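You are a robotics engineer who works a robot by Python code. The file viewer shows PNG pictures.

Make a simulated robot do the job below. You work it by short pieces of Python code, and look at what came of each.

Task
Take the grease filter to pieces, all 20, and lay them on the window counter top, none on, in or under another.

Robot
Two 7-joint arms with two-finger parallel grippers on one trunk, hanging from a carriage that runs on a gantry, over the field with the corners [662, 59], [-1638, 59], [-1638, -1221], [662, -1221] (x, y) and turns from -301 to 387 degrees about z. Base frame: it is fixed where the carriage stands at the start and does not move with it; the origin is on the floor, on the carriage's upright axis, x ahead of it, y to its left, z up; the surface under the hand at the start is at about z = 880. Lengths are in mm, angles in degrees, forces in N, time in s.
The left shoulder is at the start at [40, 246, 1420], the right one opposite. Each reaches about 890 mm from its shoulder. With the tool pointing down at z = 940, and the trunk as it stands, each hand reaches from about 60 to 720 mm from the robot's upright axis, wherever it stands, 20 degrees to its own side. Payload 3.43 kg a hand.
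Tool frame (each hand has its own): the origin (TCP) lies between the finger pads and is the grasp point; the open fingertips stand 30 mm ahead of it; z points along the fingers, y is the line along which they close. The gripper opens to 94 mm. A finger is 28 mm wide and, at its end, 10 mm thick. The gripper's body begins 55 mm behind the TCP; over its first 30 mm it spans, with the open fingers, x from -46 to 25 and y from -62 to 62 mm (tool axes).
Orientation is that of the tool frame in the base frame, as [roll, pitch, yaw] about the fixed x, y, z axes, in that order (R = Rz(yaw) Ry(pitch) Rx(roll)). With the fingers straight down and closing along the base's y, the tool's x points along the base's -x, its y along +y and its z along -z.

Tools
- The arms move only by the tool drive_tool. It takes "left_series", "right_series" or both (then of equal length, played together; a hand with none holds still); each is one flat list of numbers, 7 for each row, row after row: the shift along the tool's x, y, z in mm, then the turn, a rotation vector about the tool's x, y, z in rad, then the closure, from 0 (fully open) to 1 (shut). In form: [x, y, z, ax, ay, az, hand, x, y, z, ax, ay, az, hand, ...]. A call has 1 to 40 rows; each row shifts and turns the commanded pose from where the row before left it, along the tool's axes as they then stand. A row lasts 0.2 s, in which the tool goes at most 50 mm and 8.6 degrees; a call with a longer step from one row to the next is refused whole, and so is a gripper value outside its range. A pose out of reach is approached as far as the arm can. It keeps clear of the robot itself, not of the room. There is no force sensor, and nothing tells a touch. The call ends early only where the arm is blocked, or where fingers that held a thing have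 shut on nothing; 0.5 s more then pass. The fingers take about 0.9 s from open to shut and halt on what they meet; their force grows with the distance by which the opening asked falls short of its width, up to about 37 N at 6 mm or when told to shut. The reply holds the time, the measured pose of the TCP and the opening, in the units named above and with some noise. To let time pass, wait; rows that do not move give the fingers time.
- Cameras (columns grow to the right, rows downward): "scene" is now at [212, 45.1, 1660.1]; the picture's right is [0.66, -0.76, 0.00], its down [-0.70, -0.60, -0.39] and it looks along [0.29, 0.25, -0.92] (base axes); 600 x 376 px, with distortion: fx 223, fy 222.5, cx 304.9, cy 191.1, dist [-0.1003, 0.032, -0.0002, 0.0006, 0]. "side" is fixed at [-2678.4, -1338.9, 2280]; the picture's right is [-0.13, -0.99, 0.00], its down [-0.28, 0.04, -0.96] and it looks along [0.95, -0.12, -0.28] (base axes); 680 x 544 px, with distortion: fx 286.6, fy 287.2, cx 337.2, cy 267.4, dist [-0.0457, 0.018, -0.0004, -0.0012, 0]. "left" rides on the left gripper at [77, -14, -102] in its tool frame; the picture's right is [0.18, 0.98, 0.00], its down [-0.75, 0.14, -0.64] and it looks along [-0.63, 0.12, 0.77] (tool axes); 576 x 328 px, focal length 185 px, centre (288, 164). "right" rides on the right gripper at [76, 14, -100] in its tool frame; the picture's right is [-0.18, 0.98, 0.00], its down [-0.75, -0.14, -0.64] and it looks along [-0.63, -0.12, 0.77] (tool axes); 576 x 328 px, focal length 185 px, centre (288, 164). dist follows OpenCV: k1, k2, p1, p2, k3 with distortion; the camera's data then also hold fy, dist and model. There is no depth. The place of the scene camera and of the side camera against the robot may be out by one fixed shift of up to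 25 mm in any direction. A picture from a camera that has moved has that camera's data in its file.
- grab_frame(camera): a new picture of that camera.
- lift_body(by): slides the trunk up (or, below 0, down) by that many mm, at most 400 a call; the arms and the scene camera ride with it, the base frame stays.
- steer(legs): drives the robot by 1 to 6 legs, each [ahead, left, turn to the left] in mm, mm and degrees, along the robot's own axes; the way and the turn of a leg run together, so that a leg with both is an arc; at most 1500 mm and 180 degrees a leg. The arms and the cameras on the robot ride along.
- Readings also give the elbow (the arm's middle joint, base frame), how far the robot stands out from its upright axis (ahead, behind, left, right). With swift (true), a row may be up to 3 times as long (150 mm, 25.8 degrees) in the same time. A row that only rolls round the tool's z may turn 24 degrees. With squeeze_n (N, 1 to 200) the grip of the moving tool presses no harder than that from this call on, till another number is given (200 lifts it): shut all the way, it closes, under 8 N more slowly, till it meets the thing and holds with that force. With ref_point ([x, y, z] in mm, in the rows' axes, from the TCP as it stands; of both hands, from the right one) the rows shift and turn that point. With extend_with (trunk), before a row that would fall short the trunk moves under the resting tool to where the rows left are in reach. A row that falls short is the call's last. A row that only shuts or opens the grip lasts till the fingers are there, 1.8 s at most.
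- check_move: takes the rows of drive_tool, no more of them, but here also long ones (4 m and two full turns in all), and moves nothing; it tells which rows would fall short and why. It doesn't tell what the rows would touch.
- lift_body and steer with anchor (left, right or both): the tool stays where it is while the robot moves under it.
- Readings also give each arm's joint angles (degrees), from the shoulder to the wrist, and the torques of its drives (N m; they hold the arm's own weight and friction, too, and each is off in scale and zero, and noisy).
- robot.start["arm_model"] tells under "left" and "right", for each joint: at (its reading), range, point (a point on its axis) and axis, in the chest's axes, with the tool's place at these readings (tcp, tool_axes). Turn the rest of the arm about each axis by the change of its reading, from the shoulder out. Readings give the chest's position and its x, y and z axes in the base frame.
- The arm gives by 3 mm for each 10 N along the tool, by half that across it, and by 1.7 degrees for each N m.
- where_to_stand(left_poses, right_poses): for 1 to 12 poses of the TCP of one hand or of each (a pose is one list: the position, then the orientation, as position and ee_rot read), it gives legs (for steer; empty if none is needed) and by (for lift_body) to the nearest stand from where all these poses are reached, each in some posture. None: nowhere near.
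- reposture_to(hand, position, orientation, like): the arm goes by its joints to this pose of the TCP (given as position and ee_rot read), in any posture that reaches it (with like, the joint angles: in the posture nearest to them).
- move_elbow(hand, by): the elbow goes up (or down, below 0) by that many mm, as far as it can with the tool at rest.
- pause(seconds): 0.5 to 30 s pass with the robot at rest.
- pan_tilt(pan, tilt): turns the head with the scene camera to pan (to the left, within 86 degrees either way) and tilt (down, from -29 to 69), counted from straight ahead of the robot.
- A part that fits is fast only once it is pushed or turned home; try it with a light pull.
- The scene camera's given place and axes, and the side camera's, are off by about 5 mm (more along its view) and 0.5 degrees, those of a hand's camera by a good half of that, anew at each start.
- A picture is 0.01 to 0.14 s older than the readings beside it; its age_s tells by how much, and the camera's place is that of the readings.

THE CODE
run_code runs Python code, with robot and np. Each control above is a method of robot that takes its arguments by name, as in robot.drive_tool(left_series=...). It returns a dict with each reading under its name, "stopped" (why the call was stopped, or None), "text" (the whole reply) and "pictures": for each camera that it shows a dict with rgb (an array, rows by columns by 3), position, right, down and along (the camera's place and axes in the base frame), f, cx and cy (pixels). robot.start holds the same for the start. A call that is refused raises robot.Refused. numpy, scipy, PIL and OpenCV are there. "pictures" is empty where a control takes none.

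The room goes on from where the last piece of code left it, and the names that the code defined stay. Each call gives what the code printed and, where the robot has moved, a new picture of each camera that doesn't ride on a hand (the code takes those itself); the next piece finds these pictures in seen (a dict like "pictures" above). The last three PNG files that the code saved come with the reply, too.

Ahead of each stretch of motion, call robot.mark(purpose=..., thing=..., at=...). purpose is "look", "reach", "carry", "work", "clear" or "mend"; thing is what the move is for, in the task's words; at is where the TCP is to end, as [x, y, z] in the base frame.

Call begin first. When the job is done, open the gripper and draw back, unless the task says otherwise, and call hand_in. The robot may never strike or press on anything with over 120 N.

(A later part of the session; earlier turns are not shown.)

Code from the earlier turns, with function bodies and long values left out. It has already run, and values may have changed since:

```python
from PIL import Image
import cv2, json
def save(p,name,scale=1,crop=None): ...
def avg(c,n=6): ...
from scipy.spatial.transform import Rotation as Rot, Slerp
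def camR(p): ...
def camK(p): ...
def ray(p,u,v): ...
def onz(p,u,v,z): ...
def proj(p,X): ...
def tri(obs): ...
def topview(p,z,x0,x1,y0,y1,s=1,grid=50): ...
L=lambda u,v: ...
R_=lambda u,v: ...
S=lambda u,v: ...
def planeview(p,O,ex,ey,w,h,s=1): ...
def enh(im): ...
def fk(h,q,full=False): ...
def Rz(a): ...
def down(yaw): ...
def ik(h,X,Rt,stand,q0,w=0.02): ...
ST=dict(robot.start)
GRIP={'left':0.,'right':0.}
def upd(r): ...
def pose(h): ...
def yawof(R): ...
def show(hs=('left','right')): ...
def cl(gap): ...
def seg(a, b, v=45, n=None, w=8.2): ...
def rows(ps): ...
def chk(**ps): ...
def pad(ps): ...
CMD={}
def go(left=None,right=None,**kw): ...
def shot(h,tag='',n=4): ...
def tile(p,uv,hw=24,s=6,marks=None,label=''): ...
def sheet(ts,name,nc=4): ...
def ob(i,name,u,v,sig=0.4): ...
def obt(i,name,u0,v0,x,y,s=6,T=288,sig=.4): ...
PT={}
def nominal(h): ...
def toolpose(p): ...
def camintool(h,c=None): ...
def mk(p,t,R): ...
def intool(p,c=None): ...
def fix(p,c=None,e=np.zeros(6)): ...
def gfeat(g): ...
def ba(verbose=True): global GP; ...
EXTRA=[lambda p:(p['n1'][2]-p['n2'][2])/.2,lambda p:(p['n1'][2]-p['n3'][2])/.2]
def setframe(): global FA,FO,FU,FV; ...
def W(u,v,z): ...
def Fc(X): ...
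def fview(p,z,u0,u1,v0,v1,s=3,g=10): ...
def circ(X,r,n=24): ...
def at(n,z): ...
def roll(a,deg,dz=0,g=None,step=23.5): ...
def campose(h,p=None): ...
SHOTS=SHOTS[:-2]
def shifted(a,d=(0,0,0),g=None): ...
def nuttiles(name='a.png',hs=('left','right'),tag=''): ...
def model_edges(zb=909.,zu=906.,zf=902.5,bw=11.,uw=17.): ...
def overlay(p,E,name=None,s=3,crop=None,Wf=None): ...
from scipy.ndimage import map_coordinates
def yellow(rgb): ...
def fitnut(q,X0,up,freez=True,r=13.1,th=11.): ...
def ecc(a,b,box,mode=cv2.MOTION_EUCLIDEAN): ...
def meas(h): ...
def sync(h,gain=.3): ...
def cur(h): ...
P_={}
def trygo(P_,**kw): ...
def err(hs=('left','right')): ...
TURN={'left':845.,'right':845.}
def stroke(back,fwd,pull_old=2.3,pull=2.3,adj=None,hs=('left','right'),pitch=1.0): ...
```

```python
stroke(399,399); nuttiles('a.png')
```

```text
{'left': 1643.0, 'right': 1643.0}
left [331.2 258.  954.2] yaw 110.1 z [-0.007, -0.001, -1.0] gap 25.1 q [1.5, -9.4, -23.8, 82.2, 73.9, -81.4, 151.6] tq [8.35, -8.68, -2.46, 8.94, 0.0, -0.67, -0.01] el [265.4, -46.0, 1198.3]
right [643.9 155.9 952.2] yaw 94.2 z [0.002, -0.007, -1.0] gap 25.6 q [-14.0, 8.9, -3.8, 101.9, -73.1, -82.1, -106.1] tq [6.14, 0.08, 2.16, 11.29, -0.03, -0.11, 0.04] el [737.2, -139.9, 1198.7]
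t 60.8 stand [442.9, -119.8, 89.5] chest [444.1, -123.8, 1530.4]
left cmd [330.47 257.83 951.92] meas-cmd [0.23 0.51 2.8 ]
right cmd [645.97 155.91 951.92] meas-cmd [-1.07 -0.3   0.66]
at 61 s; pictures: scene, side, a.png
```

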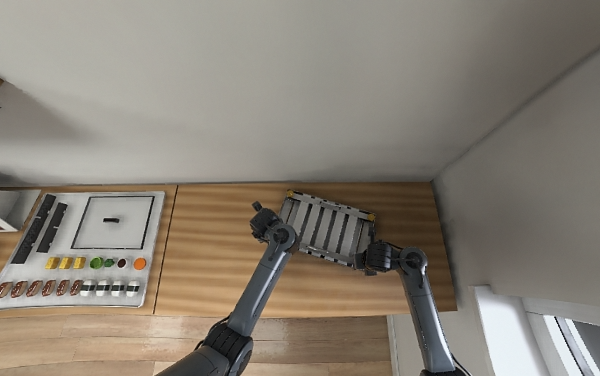

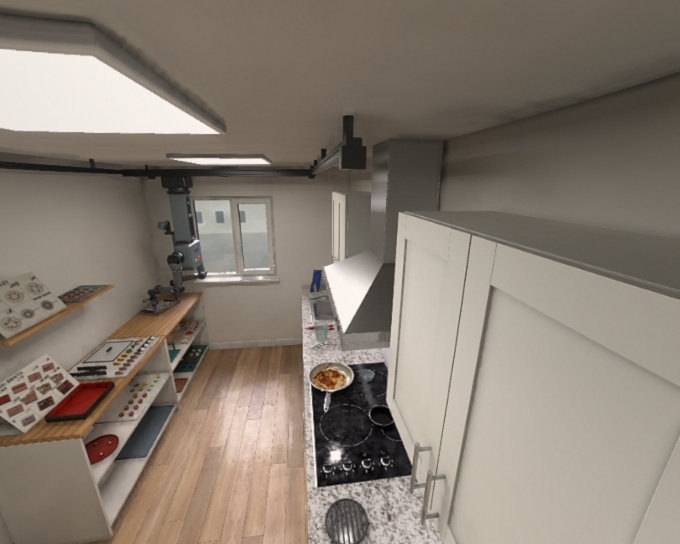

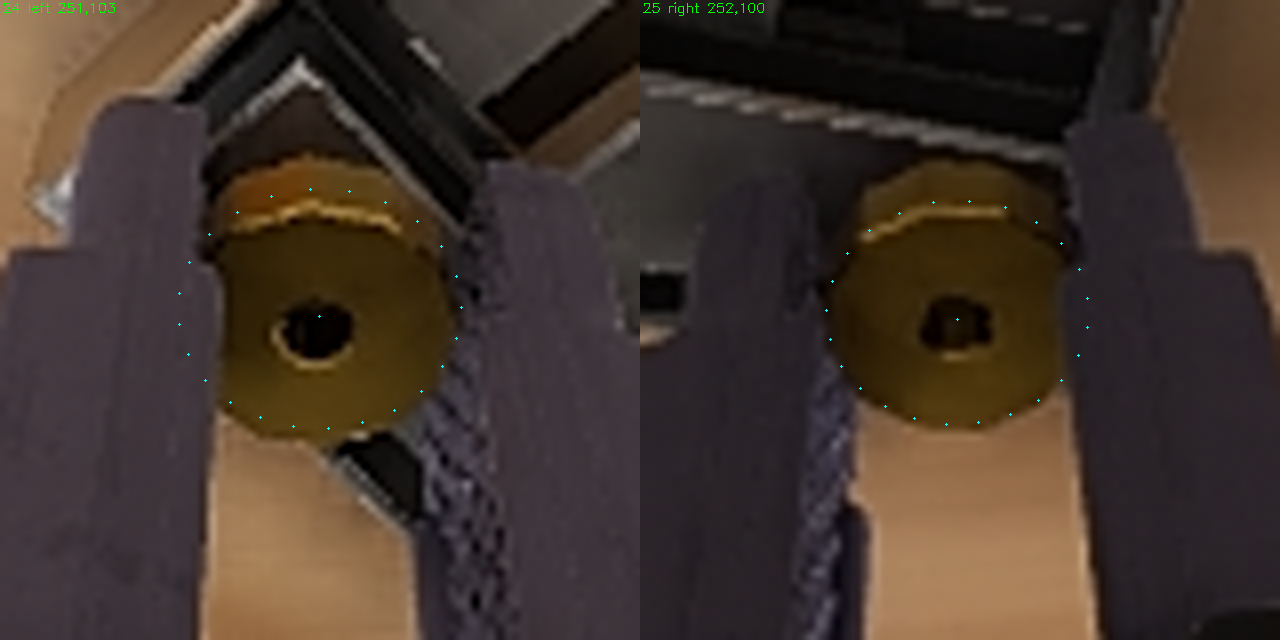

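```python
s=shot('scene','nuts free',8)
Image.fromarray(topview(fix(s),880,-200,1100,-100,600,1.1,50)).save('a.png')
sheet([tile(SHOTS[4],(510,285),45,7),tile(s,(465,155),45,7),tile(SHOTS[5],(345,70),45,7),tile(SHOTS[19],(275,220),45,7)],'b.png',2)
```

```text
at 61 s; pictures: a.png, b.png
```

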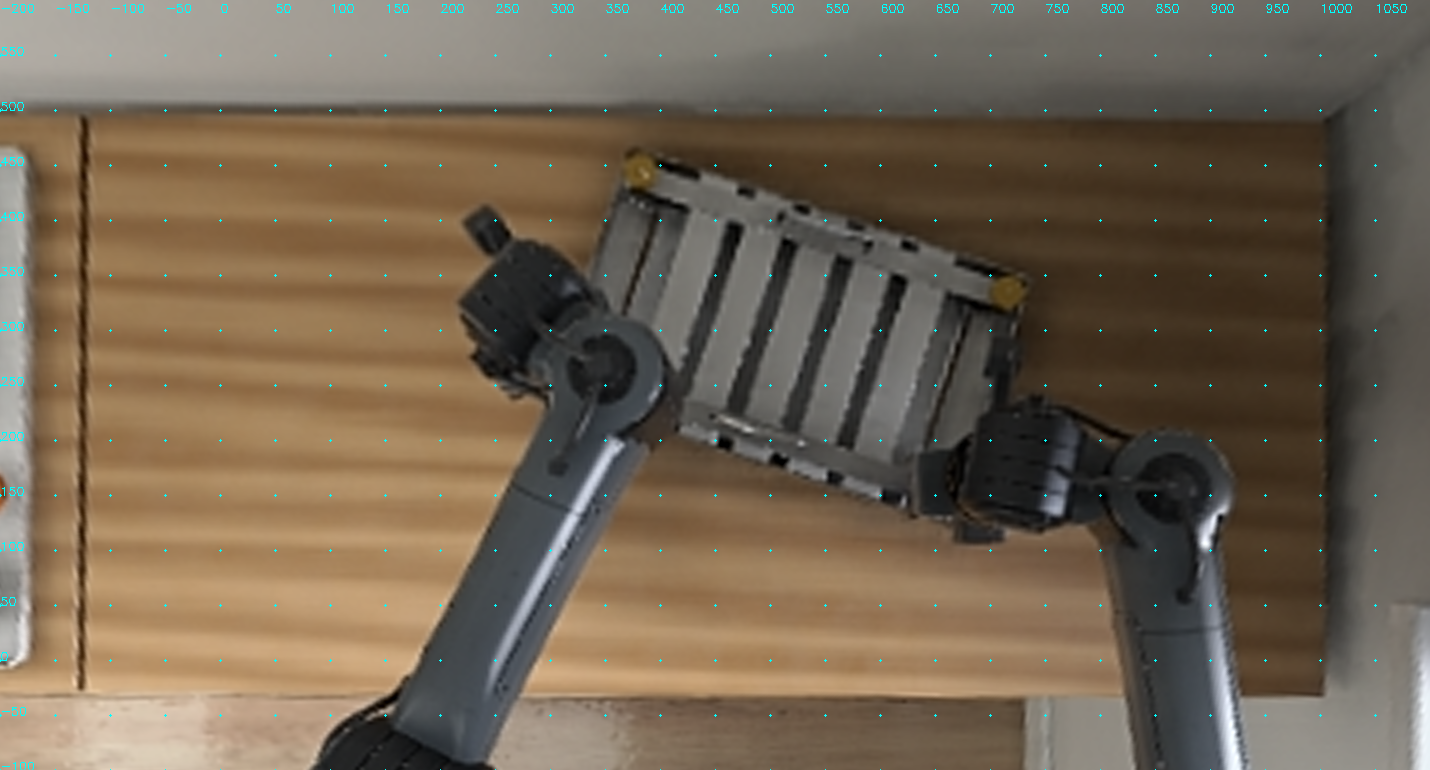

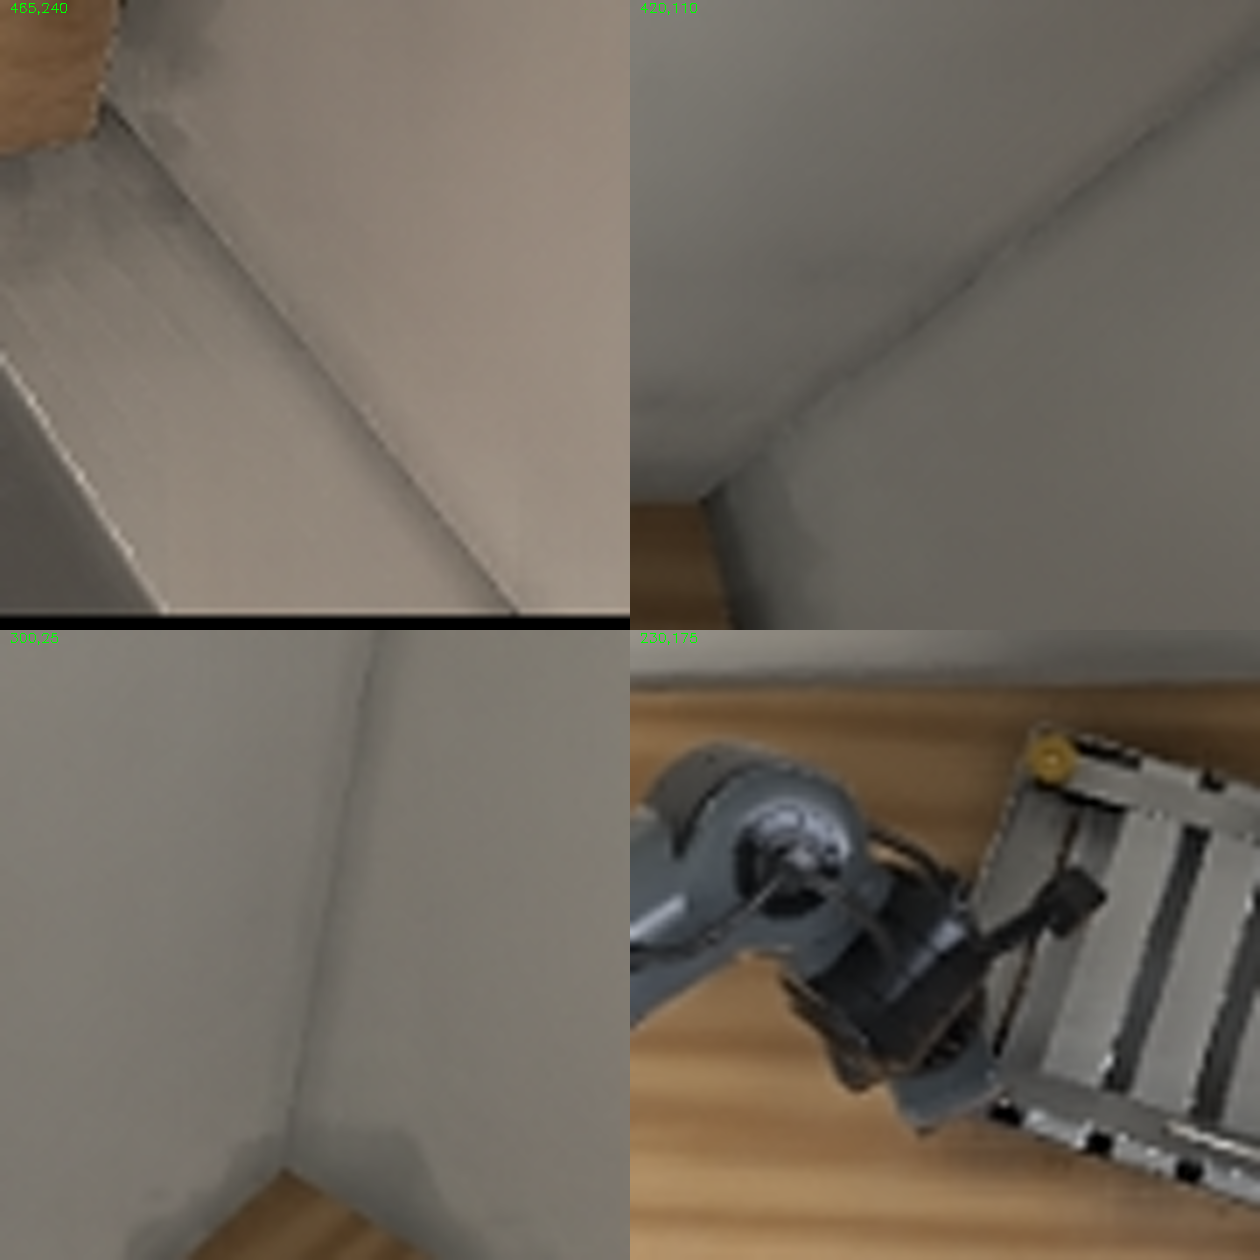

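```python
def az(i,u,v):
    o,r=ray(fix(SHOTS[i]),u,v); return o[:2],r[:2]/np.linalg.norm(r[:2])
for i,u,v in ((4,465+108/7,240+105/7),(4,465+518/7,240+612/7),(len(SHOTS)-1,420+335/7,110+288/7),(5,300+320/7,25+310/7)):
    o,r=az(i,u,v); print(i,[round(o[1]+r[1]/r[0]*(x-o[0]),1) for x in (1010,1025,1040)])
print('counter corner',onz(fix(SHOTS[4]),465+95/7,240+135/7,880))
for u,v in ((230+476/7,175+262/7),(230+450/7,175+237/7)):
    for z in (1050,1070): X=onz(fix(SHOTS[19]),u,v,z); print('cam',X,np.linalg.norm(X[:2]-[332,258]))
print('floor/wall',onz(fix(SHOTS[1]),400/2,298/2,0),onz(fix(SHOTS[1]),555/2,273/2,0))
def via(a,wps):
    # wps: (X, yaw or R or None, closure or None, n or None[, v])
    p=[a]
    for w in wps:
        X,R,g,n=w[:4]; v=w[4] if len(w)>4 else 45
        R=p[-1][1] if R is None else (down(R) if np.isscalar(R) else R)
        p+=seg(p[-1],(p[-1][0] if X is None else np.array(X,float),R,p[-1][2] if g is None else g),n=n,v=v)
    return p
def up(a,d): return a[0]+[0,0,d]
a=cur('left');b=cur('right')
robot.mark(purpose='carry',thing='grease filter: two near thumb nuts',at=[335,140,915])
P_={'left':via(a,[(up(a,8),None,None,1),(up(a,24),None,None,1),([331,228,984],None,None,1),([334,160,968],None,None,2),([335,140,940],None,None,1),([335,140,922],None,None,1)]),
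    'right':via(b,[(up(b,8),None,None,1),(up(b,24),None,None,1),([660,128,984],None,None,1),([698,52,968],None,None,2),([705,35,940],None,None,1),([705,35,922],None,None,1)])}
trygo({h:p[:3] for h,p in P_.items()}); show(); err()
ok=all(abs((meas(h)[0]-CMD[h][0])[2])<4 for h in GRIP) and sum(ST['left_joint torques'][i] for i in (0,3))<19.5 and sum(ST['right_joint torques'][i] for i in (0,3))<20
if ok: trygo({h:p[2:] for h,p in P_.items()}); show(); err()
nuttiles('a.png')
```

```text
4 [np.float64(509.9), np.float64(514.3), np.float64(518.6)]
4 [np.float64(512.0), np.float64(516.4), np.float64(520.8)]
26 [np.float64(494.7), np.float64(504.9), np.float64(515.2)]
5 [np.float64(498.7), np.float64(507.1), np.float64(515.5)]
counter corner [987.07 492.6  880.  ]
cam [ 420.65  311.32 1050.  ] 103.44588179887636
cam [ 421.26  305.6  1070.  ] 101.16168580341143
cam [ 408.27  323.95 1050.  ] 100.8286194296479
cam [ 409.23  317.88 1070.  ] 97.72543596835472
floor/wall [1013.61 -880.21    0.  ] [1014.77 -184.76    0.  ]
left [332.  258.2 977.3] yaw 110.2 z [0.001, 0.002, -1.0] gap 25.1 q [4.2, -0.3, -34.9, 86.9, 77.3, -92.2, 158.6] tq [9.73, -5.88, 0.52, 9.1, -0.07, 0.16, -0.04] el [218.7, -32.2, 1193.5]
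right [644.  156.6 977.5] yaw 94.1 z [0.002, 0.0, -1.0] gap 25.6 q [-16.4, -3.0, 7.1, 107.0, -75.3, -91.0, -117.1] tq [4.38, -0.96, -0.86, 11.48, -0.07, 0.0, 0.13] el [677.4, -153.9, 1194.7]
t 61.9 stand [442.9, -119.8, 89.5] chest [442.9, -124.4, 1529.0]
left cmd [330.47 257.83 975.92] meas-cmd [0.72 0.68 2.07]
right cmd [645.97 155.91 975.92] meas-cmd [-1.01  0.58  2.05]
left [335.4 141.6 926. ] yaw 110.1 z [0.0, 0.004, -1.0] gap 25.1 q [-19.1, -8.8, -24.8, 96.1, 63.2, -72.5, 160.2] tq [2.44, -6.94, -2.07, 9.08, -0.06, 0.15, 0.03] el [261.8, -165.1, 1205.5]
right [703.5  33.9 924. ] yaw 93.9 z [-0.003, -0.004, -1.0] gap 25.6 q [-37.0, 27.5, -9.8, 112.6, -38.3, -64.9, -124.0] tq [-0.08, 2.87, 2.57, 11.04, -0.06, 0.16, 0.0] el [841.1, -245.9, 1269.4]
t 63.4 stand [442.9, -119.8, 89.5] chest [444.0, -125.5, 1530.2]
left cmd [335. 140. 922.] meas-cmd [0.81 1.29 3.74]
right cmd [705.  35. 922.] meas-cmd [-0.68 -1.52  2.22]
at 63 s; pictures: scene, side, a.png
```

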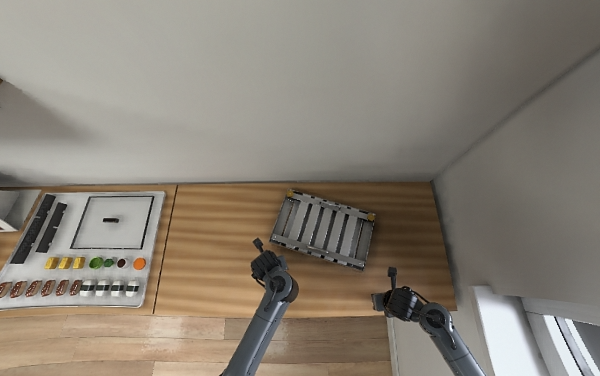

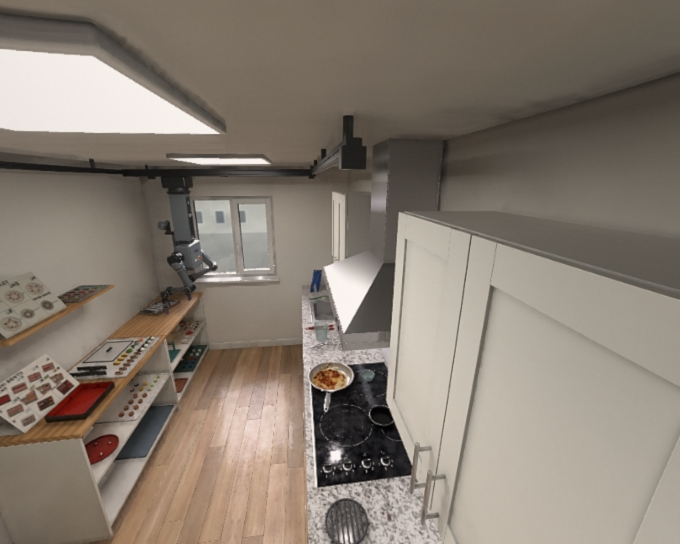

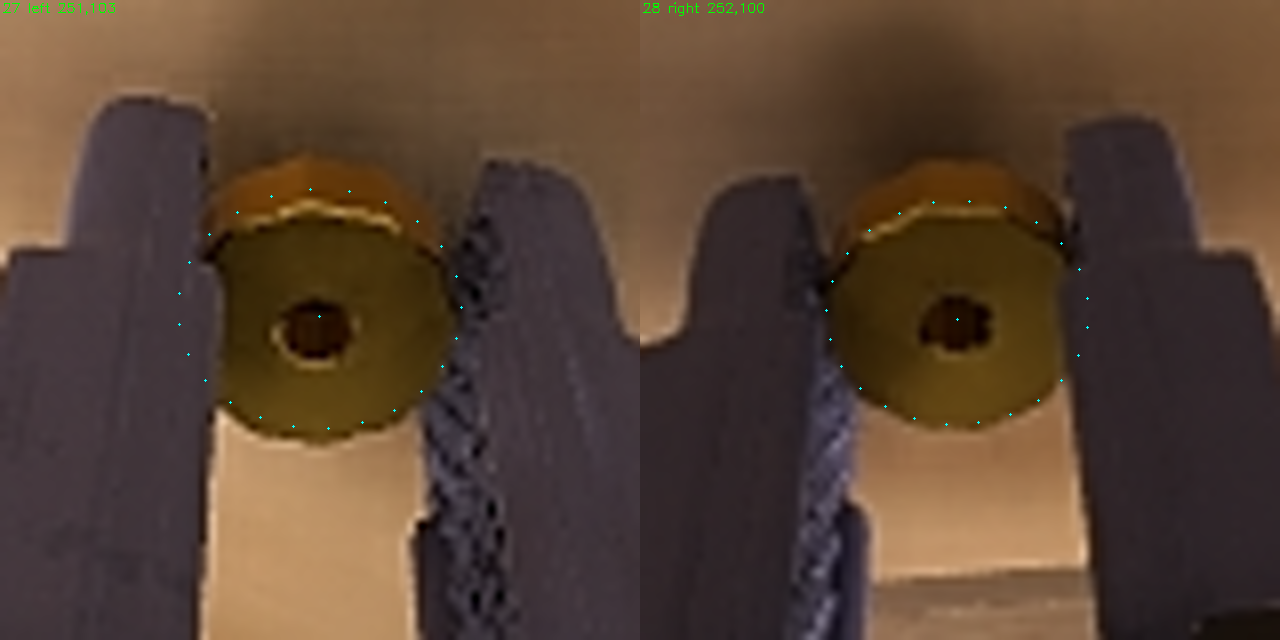

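```python
for h in GRIP: sync(h,.8)
trygo({h:via(cur(h),[([*cur(h)[0][:2],914.0],None,None,2)]) for h in GRIP}); show(); err(); nuttiles('a.png')
```

```text
left [338.1 141.2 912.4] yaw 110.2 z [0.0, 0.004, -1.0] gap 25.1 q [-19.7, -8.9, -23.7, 94.7, 56.8, -71.3, 165.6] tq [2.44, -6.7, -2.33, 8.83, 0.09, 0.03, -0.04] el [261.8, -168.9, 1207.9]
right [704.8  33.6 914.8] yaw 94.0 z [-0.003, -0.004, -1.0] gap 25.6 q [-36.2, 28.3, -11.2, 110.9, -36.3, -63.8, -124.9] tq [0.41, 3.1, 2.96, 10.29, -0.08, 0.16, 0.04] el [842.2, -244.8, 1267.8]
t 64.3 stand [442.9, -119.8, 89.5] chest [444.0, -125.5, 1529.8]
left cmd [335.64 141.03 914.  ] meas-cmd [ 2.01 -0.6  -1.21]
right cmd [704.46  33.79 914.  ] meas-cmd [ 0.67 -0.65  1.52]
at 64 s; pictures: scene, side, a.png
```

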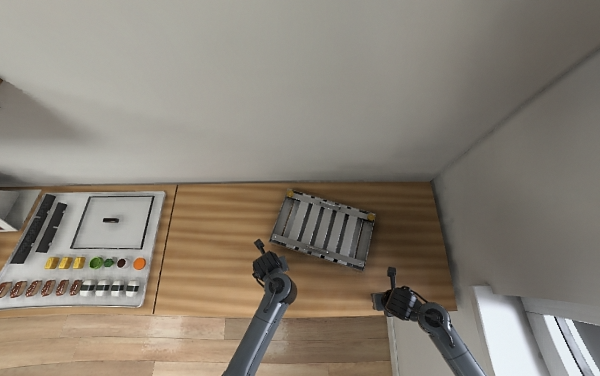

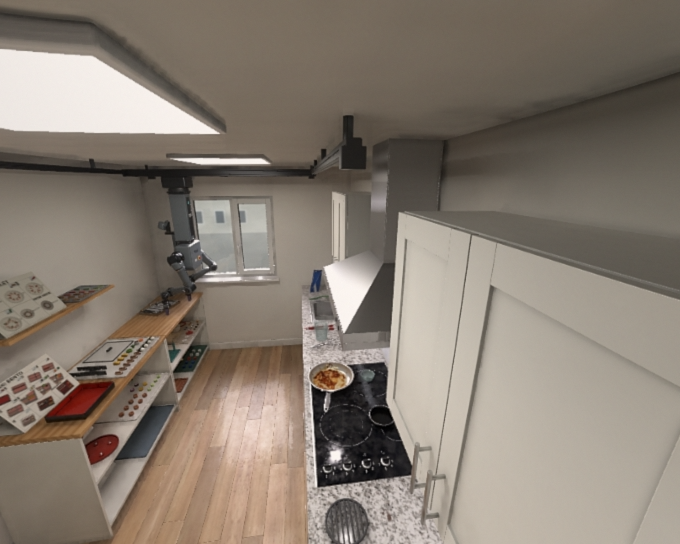

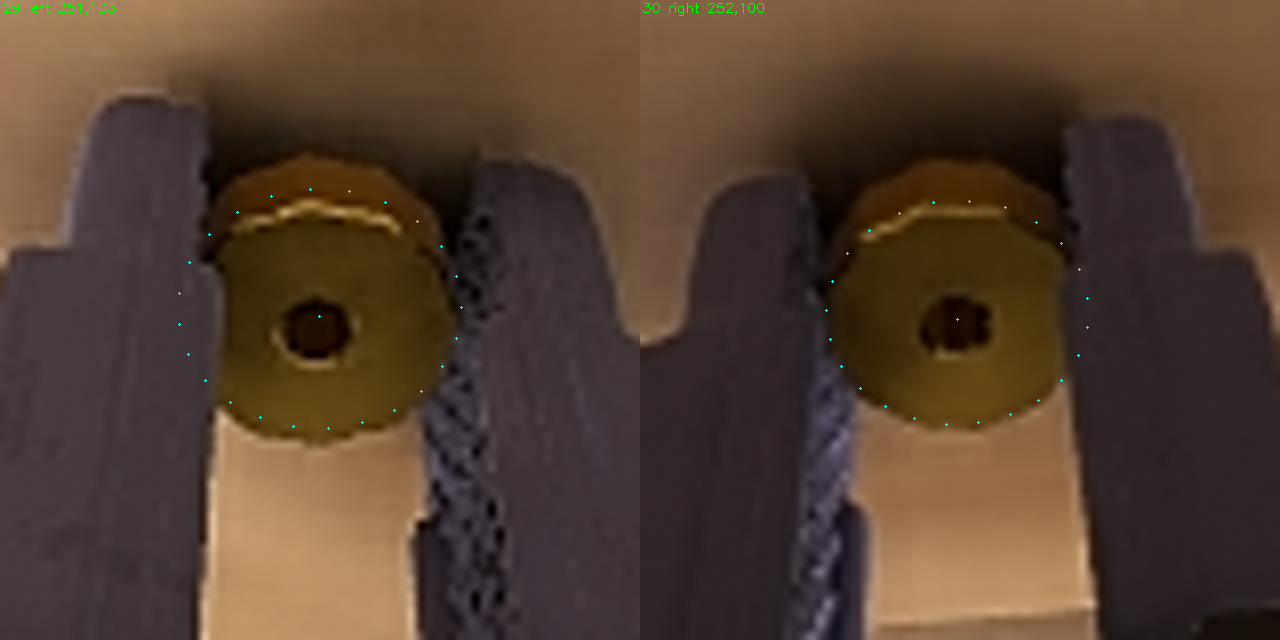

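```python
res=[]
for i,p in enumerate(SHOTS):
    if p['cam'] not in GRIP: continue
    q=fix(p); ys=np.arange(-70,20,.25); out=[]
    for x in range(-100,1000,20):
        uv=proj(q,np.stack([0*ys+x,ys,0*ys+880],1))-.5
        if uv[:,0].min()<1 or uv[:,0].max()>574 or uv[:,1].min()<1 or uv[:,1].max()>326: continue
        c=np.stack([map_coordinates(p['rgb'][...,k].astype(float),[uv[:,1],uv[:,0]],order=1) for k in range(3)],1)
        if c.max(1).min()<85: continue
        s=(c[:,0]-c[:,2])/c[:,0]; g=np.convolve(s,np.r_[np.ones(10),-np.ones(10)],'valid'); k=g.argmax()
        if g[k]>.7: out.append(ys[k+10])
    if len(out)>3:
        res.append((q['position'],np.median(out))); print(i,p['cam'],q['position'],len(out),np.median(out),np.std(out).round(1))
# y_edge(880) = y + (880-z)*slope
A=np.array([[1,(o[1]-y)/(o[2]-880)] for o,y in res]); b=np.array([y for o,y in res]); x=np.linalg.lstsq(A,b,rcond=None)[0]; print('edge y',x[0],'z',880-x[1],(A@x-b))
```

```text
0 left [ 223.38  428.05 1095.87] 11 -18.0 0.8
1 right [ 238.28   51.6  1327.14] 10 -28.125 0.6
2 left [ 223.22  428.96 1206.27] 15 -22.75 1.1
3 right [ 239.2    50.71 1436.26] 6 -29.5 0.7
4 left [ 267.89  292.86 1107.52] 10 -61.75 0.2
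6 left [ 267.91  289.17 1107.61] 10 -62.75 0.4
9 left [ 337.35  336.23 1040.82] 7 -14.25 14.1
10 right [ 623.48  235.56 1051.19] 9 -29.5 0.3
11 left [ 336.52  334.17 1040.8 ] 5 -14.25 0.8
12 right [ 622.39  234.75 1051.5 ] 9 -32.5 10.6
13 left [ 374.01  319.78 1042.03] 7 -19.5 1.7
14 right [ 663.23  236.23 1051.76] 9 -18.25 6.1
15 left [ 288.38  319.05 1040.88] 8 -18.0 0.6
16 right [ 579.74  199.52 1051.45] 7 -63.0 14.6
17 left [ 393.88  302.07 1040.75] 7 -15.75 1.4
18 right [ 691.51  226.58 1052.91] 6 -21.25 0.3
20 left [ 291.07  322.18 1043.56] 7 -16.5 0.9
21 right [ 580.9   202.4  1053.85] 7 -63.75 0.3
22 left [ 291.14  321.29 1045.12] 7 -17.5 0.3
23 right [ 652.04  236.06 1055.51] 7 -20.5 0.2
24 left [ 290.9   322.35 1051.1 ] 7 -29.5 1.3
25 right [ 651.14  236.52 1058.67] 7 -19.25 0.3
27 left [ 295.32  205.05 1022.01] 6 -34.875 14.1
28 right [ 711.03  113.88 1030.69] 7 -22.25 0.1
29 left [ 296.93  204.04 1009.06] 6 -29.625 0.5
30 right [ 711.55  113.45 1022.07] 4 -23.0 0.2
edge y -37.209769600920254 z 874.5837333242321 [ -8.02  -8.12  -6.96  -6.93  32.98  33.91 -11.16   0.68 -11.22   3.73  -6.37 -10.94  -7.86  34.08 -10.75  -8.2   -9.49  34.83  -8.6   -8.79   3.43
 -10.21   6.82 -10.07   2.22  -9.01]
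at 64 s; pictures: none, as the robot has not moved
```

```python
def tex(i,z,box):
    g=np.log(cv2.cvtColor(topview(fix(SHOTS[i]),z,*box,1,0),cv2.COLOR_RGB2GRAY).astype('f4')+1)
    return cv2.GaussianBlur(g,(0,0),1.5)-cv2.GaussianBlur(g,(0,0),9)
for i,j,box in ((29,22,(150,280,150,330)),(29,0,(210,285,150,330)),(4,29,(150,280,150,300)),(0,2,(210,290,100,480)),(22,9,(150,280,200,400)),(25,30,(720,800,60,140))):
    zs=np.arange(870,888,.5); c=[]
    q=[fix(SHOTS[k]) for k in (i,j)]
    M=np.ones_like(tex(i,880,box),bool)
    for k in q:
        t=topview(k,879,*box,1,0).astype(float); M&=(t[...,0]-t[...,2])>30
    M=cv2.erode(M.astype('u1'),np.ones((45,45)))>0
    if M.sum()<100: print(i,j,'none'); continue
    for z in zs: c.append(np.corrcoef(tex(i,z,box)[M],tex(j,z,box)[M])[0,1])
    print(i,j,M.sum(),zs[np.argmax(c)],np.max(c).round(2))
```

```text
29 22 170 875.5 0.91
29 0 none
4 29 170 880.5 0.81
0 2 8829 877.5 0.98
22 9 3199 880.5 0.95
25 30 2250 871.5 0.67
at 64 s; pictures: none, as the robot has not moved
```

```python
for h in GRIP: sync(h,.5)
trygo({h:via(cur(h),[([*cur(h)[0][:2],910.3],None,None,1)]) for h in GRIP}); show(); err(); nuttiles('a.png')
```

```text
left [337.  141.1 911.4] yaw 110.2 z [0.0, 0.004, -1.0] gap 25.1 q [-19.8, -9.2, -23.3, 94.4, 56.3, -70.9, 165.7] tq [1.92, -6.74, -1.98, 7.66, -0.2, 0.12, 0.03] el [263.3, -168.9, 1206.9]
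right [705.2  34.1 910.4] yaw 94.0 z [-0.001, -0.005, -1.0] gap 25.6 q [-35.7, 28.5, -11.9, 110.0, -35.5, -63.4, -125.2] tq [0.4, 2.78, 2.69, 9.93, 0.03, 0.43, 0.02] el [842.7, -240.0, 1265.0]
t 64.8 stand [442.9, -119.8, 89.5] chest [444.0, -125.6, 1530.0]
left cmd [336.65 140.73 910.3 ] meas-cmd [ 0.62 -0.09  1.29]
right cmd [704.79  33.46 910.3 ] meas-cmd [ 0.48  1.02 -0.16]
at 65 s; pictures: scene, side, a.png
```

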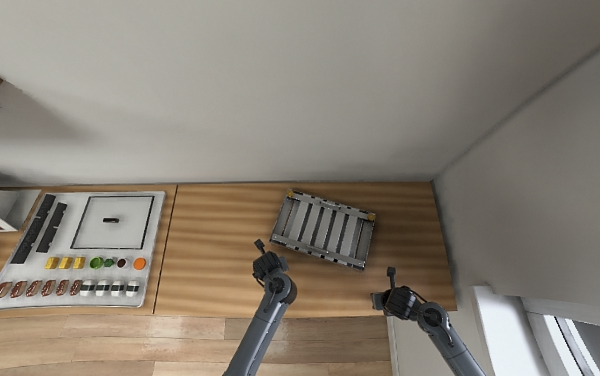

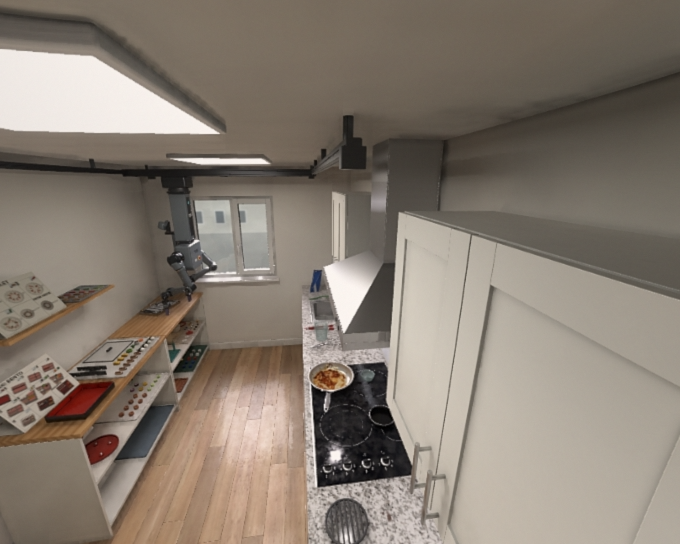

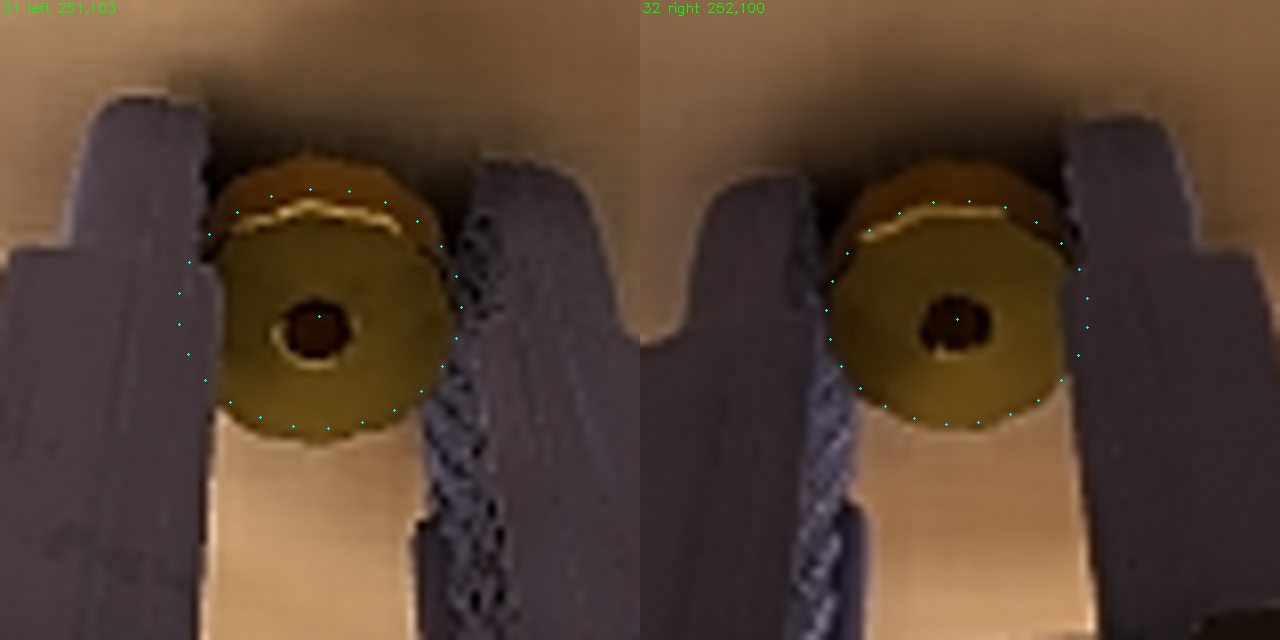

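```python
def flow(a,pts,dyaw=0,span=None,g=None,gspan=None,vmax=46,v0=7,v1=7,acc=13,w=23,rad=40,R1=None):
    Q=[np.array(a[0],float)]+[np.array(p,float) for p in pts]
    D=[];I=[]; prev=Q[0]; ip=0.
    def add(p0,p1,i0,i1,c=None):
        for t in np.linspace(0,1,40,endpoint=False):
            D.append(p0+(p1-p0)*t if c is None else (1-t)**2*p0+2*t*(1-t)*c+t*t*p1); I.append(i0+(i1-i0)*t)
    for k in range(1,len(Q)-1):
        l0=np.linalg.norm(Q[k]-Q[k-1]);l1=np.linalg.norm(Q[k+1]-Q[k])
        f0=min(.5,rad/l0);f1=min(.5,rad/l1); A=Q[k]+(Q[k-1]-Q[k])*f0;B=Q[k]+(Q[k+1]-Q[k])*f1
        add(prev,A,ip,k-f0); add(A,B,k-f0,k+f1,Q[k]); prev=B;ip=k+f1
    add(prev,Q[-1],ip,len(Q)-1); D.append(Q[-1]);I.append(len(Q)-1); D=np.array(D);I=np.array(I)
    s=np.r_[0,np.cumsum(np.linalg.norm(np.diff(D,axis=0),axis=1)+1e-9)]
    def ramp(sp):
        sp=sp or (0,len(Q)-1); s0,s1=np.interp(sp,I,s); return np.clip((s-s0)/(s1-s0),0,1)
    fr=ramp(span); gr=ramp(gspan or span)
    v=np.minimum(vmax,np.minimum(np.sqrt(v0**2+2*acc*s),np.sqrt(v1**2+2*acc*(s[-1]-s))))
    Rn=Rz(dyaw)@a[1]; Rend=down(yawof(Rn)) if R1 is None else R1
    rv=Rot.from_matrix((a[1]@Rz(-dyaw)).T@Rend).as_rotvec()
    dt=np.maximum(np.diff(s)/((v[1:]+v[:-1])/2),np.maximum(abs(dyaw)/w,np.degrees(np.linalg.norm(rv))/6)*np.diff(fr))
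    T=np.r_[0,np.cumsum(dt)]; n=int(np.ceil(T[-1]-.02)); out=[a]
    for t in np.linspace(0,T[-1],n+1)[1:]:
        f=np.interp(t,T,fr); X=np.array([np.interp(t,T,D[:,k]) for k in range(3)])
        out.append((X,a[1]@Rz(-dyaw*f)@Rot.from_rotvec(rv*f).as_matrix(),a[2] if g is None else a[2]+(g-a[2])*np.interp(t,T,gr)))
    return out
def grip(a,g): return [a,shifted(a,g=g)]
robot.mark(purpose='clear',thing='grease filter: two near thumb nuts',at=[337,141,935])
go(left=grip(cur('left'),cl(42)),right=grip(cur('right'),cl(42)))
nuttiles('b.png')
robot.mark(purpose='reach',thing='grease filter: two far thumb nuts',at=[386,429,945])
a=cur('left');b=cur('right')
P_={'left':flow(a,[up(a,20),up(a,72),[386,429,985],[386,429,968]],-295,(1,2.95)),'right':flow(b,[up(b,20),up(b,72),[700,328,985],[700,328,968]],-399,(1,3))}
print([len(p) for p in P_.values()])
trygo(P_); show(); err()
def hovertiles(tg,name='a.png'):
    ts=[]
    for h,X in tg.items():
        p=fix(shot(h,'hover')); ts.append(tile(p,proj(p,X)[0],40,8,proj(p,circ(X,13.5)+[X]),f'{len(SHOTS)-1}'))
    sheet(ts,name,2)
hovertiles({'left':[386,429,925.4],'right':[700,328,925.4]})
```

```text
[18, 22]
Traceback (most recent call last):
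  File "code32", line 34, in <module>
    trygo(P_); show(); err()
    ~~~~~^^^^
  File "code23", line 18, in trygo
    return go(**P_,**kw)
  File "code6", line 33, in go
    r=upd(robot.drive_tool(**{h+'_series':rows(p) for h,p in ps.items()},**kw))
          ~~~~~~~~~~~~~~~~^^^^^^^^^^^^^^^^^^^^^^^^^^^^^^^^^^^^^^^^^^^^^^^^^^^^
Refused: row 2 steps farther than a row can; nothing moved
at 66 s; pictures: scene, side, b.png
```

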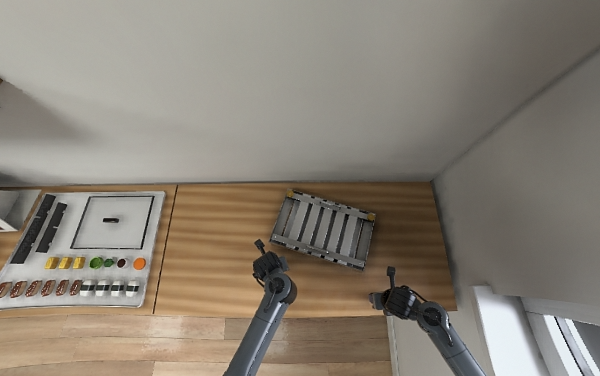

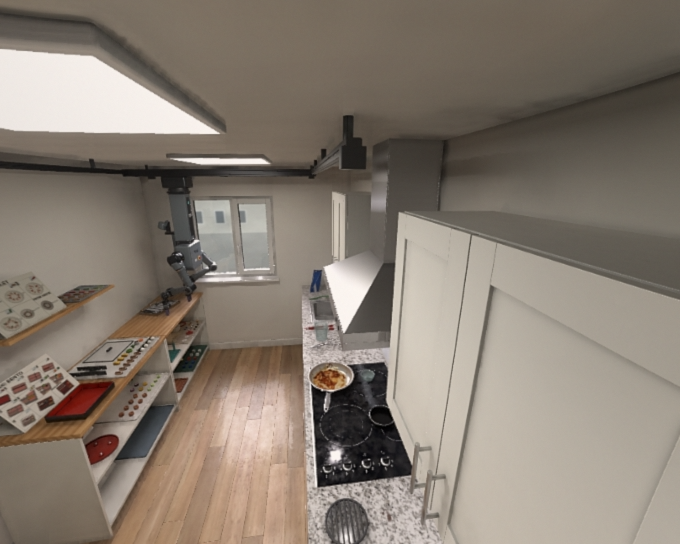

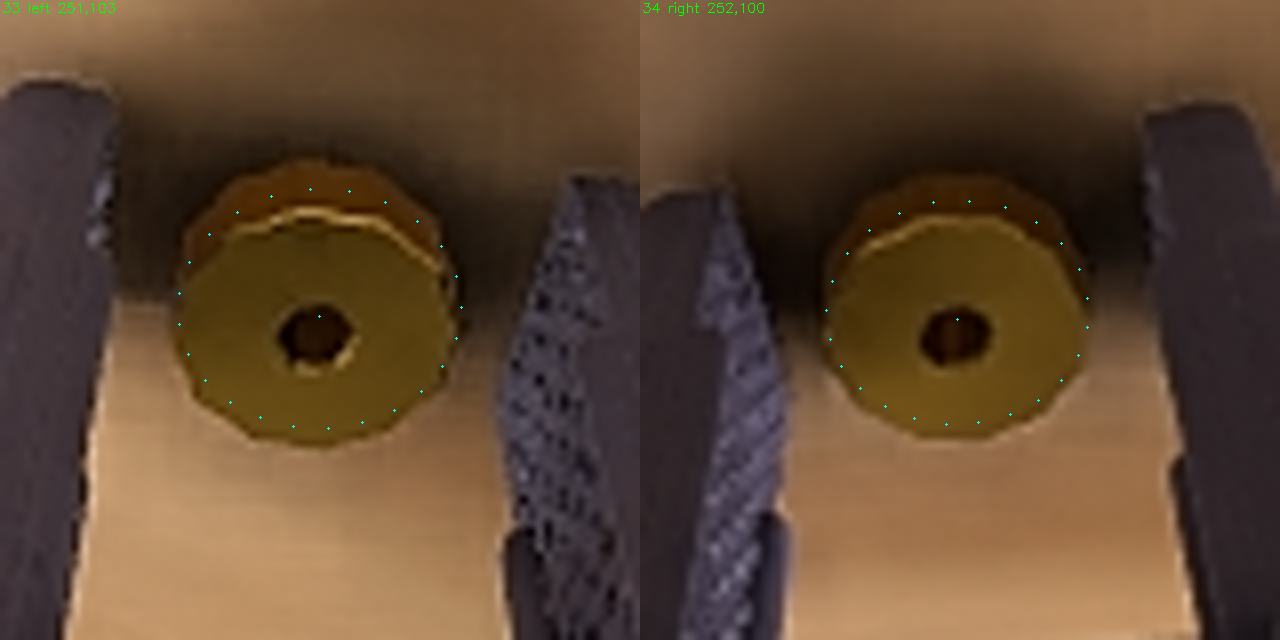

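```python
a=cur('left');b=cur('right')
def mkp(w): return {'left':flow(a,[up(a,20),up(a,72),[386,429,985],[386,429,968]],-295,(1,2.95),R1=a[1]@Rz(295),w=w),'right':flow(b,[up(b,20),up(b,72),[700,328,985],[700,328,968]],-399,(1,3),R1=b[1]@Rz(399),w=w)}
print(a[1][:,2].round(4).tolist(),b[1][:,2].round(4).tolist())
try: trygo(mkp(23)); print('plain ok')
except robot.Refused as e:
    print(e)
    P_={'left':flow(a,[up(a,20),up(a,72),[386,429,985],[386,429,968]],-295,(1,2.95),w=16),'right':flow(b,[up(b,20),up(b,72),[700,328,985],[700,328,968]],-399,(1,3),w=21)}
    trygo(P_,swift=True)
show(); err()
def hovertiles(tg,name='a.png'):
    ts=[]
    for h,X in tg.items():
        p=fix(shot(h,'hover')); ts.append(tile(p,proj(p,X)[0],40,8,proj(p,circ(X,13.5)+[X]),f'{len(SHOTS)-1}'))
    sheet(ts,name,2)
hovertiles({'left':[386,429,925.4],'right':[700,328,925.4]})
```

```text
[0.0001, 0.0027, -1.0] [-0.0014, -0.0025, -1.0]
row 2 steps farther than a row can; nothing moved
left [388.9 426.4 969.5] yaw 175.1 z [-0.004, -0.001, -1.0] gap 42.2 q [36.1, -3.5, -24.6, 42.5, -42.2, -72.9, -31.2] tq [19.03, -4.13, 1.62, 9.17, 0.02, 0.04, -0.01] el [235.0, 139.3, 1273.7]
right [698.8 329.7 967.2] yaw 55.1 z [0.002, 0.0, -1.0] gap 42.1 q [12.3, -6.3, -3.5, 75.0, 68.0, -84.0, 151.1] tq [12.22, -1.64, -1.76, 10.86, -0.1, -0.03, 0.11] el [650.2, 16.0, 1207.0]
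t 70.9 stand [442.9, -119.8, 89.5] chest [444.0, -125.5, 1530.0]
left cmd [386. 429. 968.] meas-cmd [ 1.99 -1.91  1.04]
right cmd [700. 328. 968.] meas-cmd [-0.16  1.93 -0.61]
at 71 s; pictures: scene, side, a.png
```

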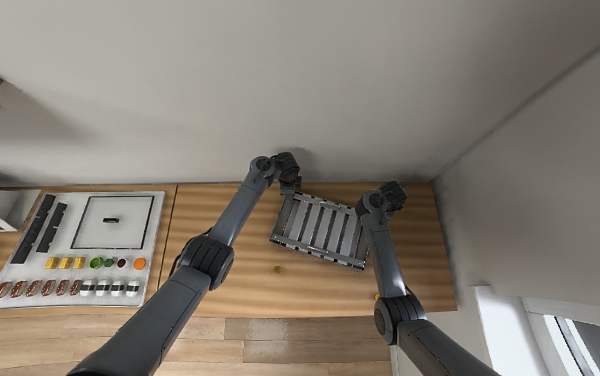

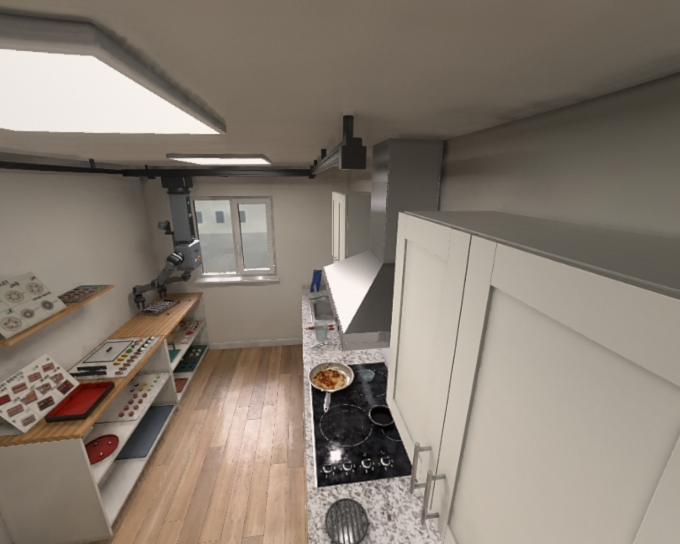

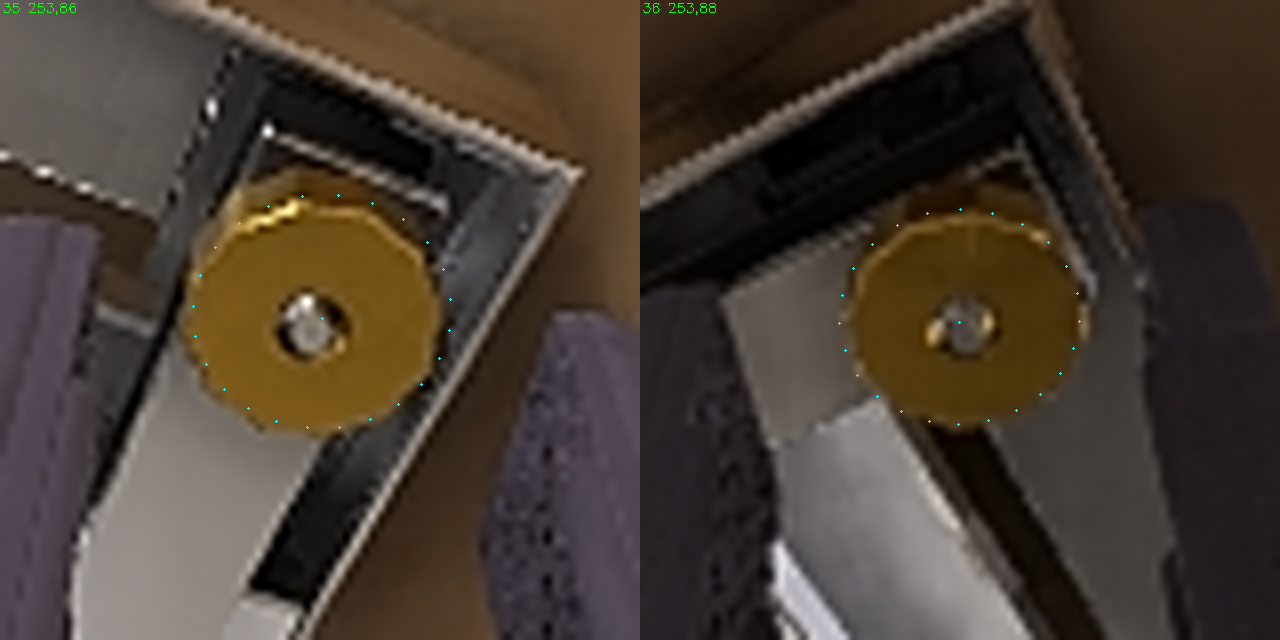

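```python
for h in GRIP: sync(h,.8)
P_={}
for h,i,u,v in (('left',35,253+312/8,86+325/8),('right',36,253+323/8,88+324/8)):
    X=onz(fix(SHOTS[i]),u,v,925.4); print(h,X); a=cur(h)
    p=via(a,[([X[0],X[1],956],down(yawof(a[1])),cl(40),1),([X[0],X[1],945.6],None,cl(38),1)]); p+=[shifted(p[-1],g=1)]; P_[h]=p
trygo(P_); show(); err(); nuttiles('a.png')
if all(24<ST[h+'_finger_gap']<28 for h in GRIP):
    robot.mark(purpose='work',thing='grease filter: draw it off the wall for room to turn the far nuts',at=(cur('left')[0]+[0,-38,0]).round(1).tolist())
    trygo({h:[shifted(cur(h),(0,-d,0)) for d in (0,5,14,24,33,38)] for h in GRIP}); show(); err(); nuttiles('b.png')
```

```text
left [386.9  428.03 925.4 ]
right [700.12 327.56 925.4 ]
left [386.8 428.6 945. ] yaw 175.1 z [0.003, -0.004, -1.0] gap 25.1 q [38.0, -4.1, -27.2, 35.4, -37.6, -67.3, -34.6] tq [19.67, -4.57, 1.43, 9.13, 0.07, 0.2, 0.09] el [239.7, 145.9, 1283.1]
right [700.6 326.8 944.3] yaw 55.0 z [0.004, -0.001, -1.0] gap 25.5 q [12.4, -10.2, 3.3, 72.0, 61.9, -77.7, 151.8] tq [11.74, -3.31, -3.49, 10.48, -0.15, -0.68, 0.13] el [631.5, 15.4, 1211.2]
t 72.2 stand [442.9, -119.8, 89.5] chest [444.2, -125.5, 1530.0]
left cmd [386.9  428.03 945.6 ] meas-cmd [-0.67  0.28 -0.52]
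right cmd [700.12 327.56 945.6 ] meas-cmd [ 1.05 -0.59 -1.02]
left [387.4 393.  945.2] yaw 175.3 z [0.002, -0.0, -1.0] gap 25.1 q [29.7, -1.4, -26.5, 49.6, -43.2, -72.6, -28.1] tq [15.59, -6.68, 1.16, 7.59, -0.94, -0.41, -0.11] el [222.3, 107.7, 1250.5]
right [700.5 291.1 943.4] yaw 55.1 z [0.003, 0.002, -1.0] gap 25.5 q [6.1, -9.8, 0.9, 79.5, 66.2, -79.0, 148.5] tq [9.39, -3.3, -1.63, 10.38, -0.12, -0.54, 0.14] el [633.6, -21.0, 1199.9]
t 73.6 stand [442.9, -119.7, 89.5] chest [443.6, -124.6, 1530.4]
left cmd [386.9  390.03 945.6 ] meas-cmd [-0.36  3.38 -0.56]
right cmd [700.12 289.56 945.6 ] meas-cmd [ 0.83  1.13 -1.58]
at 74 s; pictures: scene, side, a.png, b.png
```

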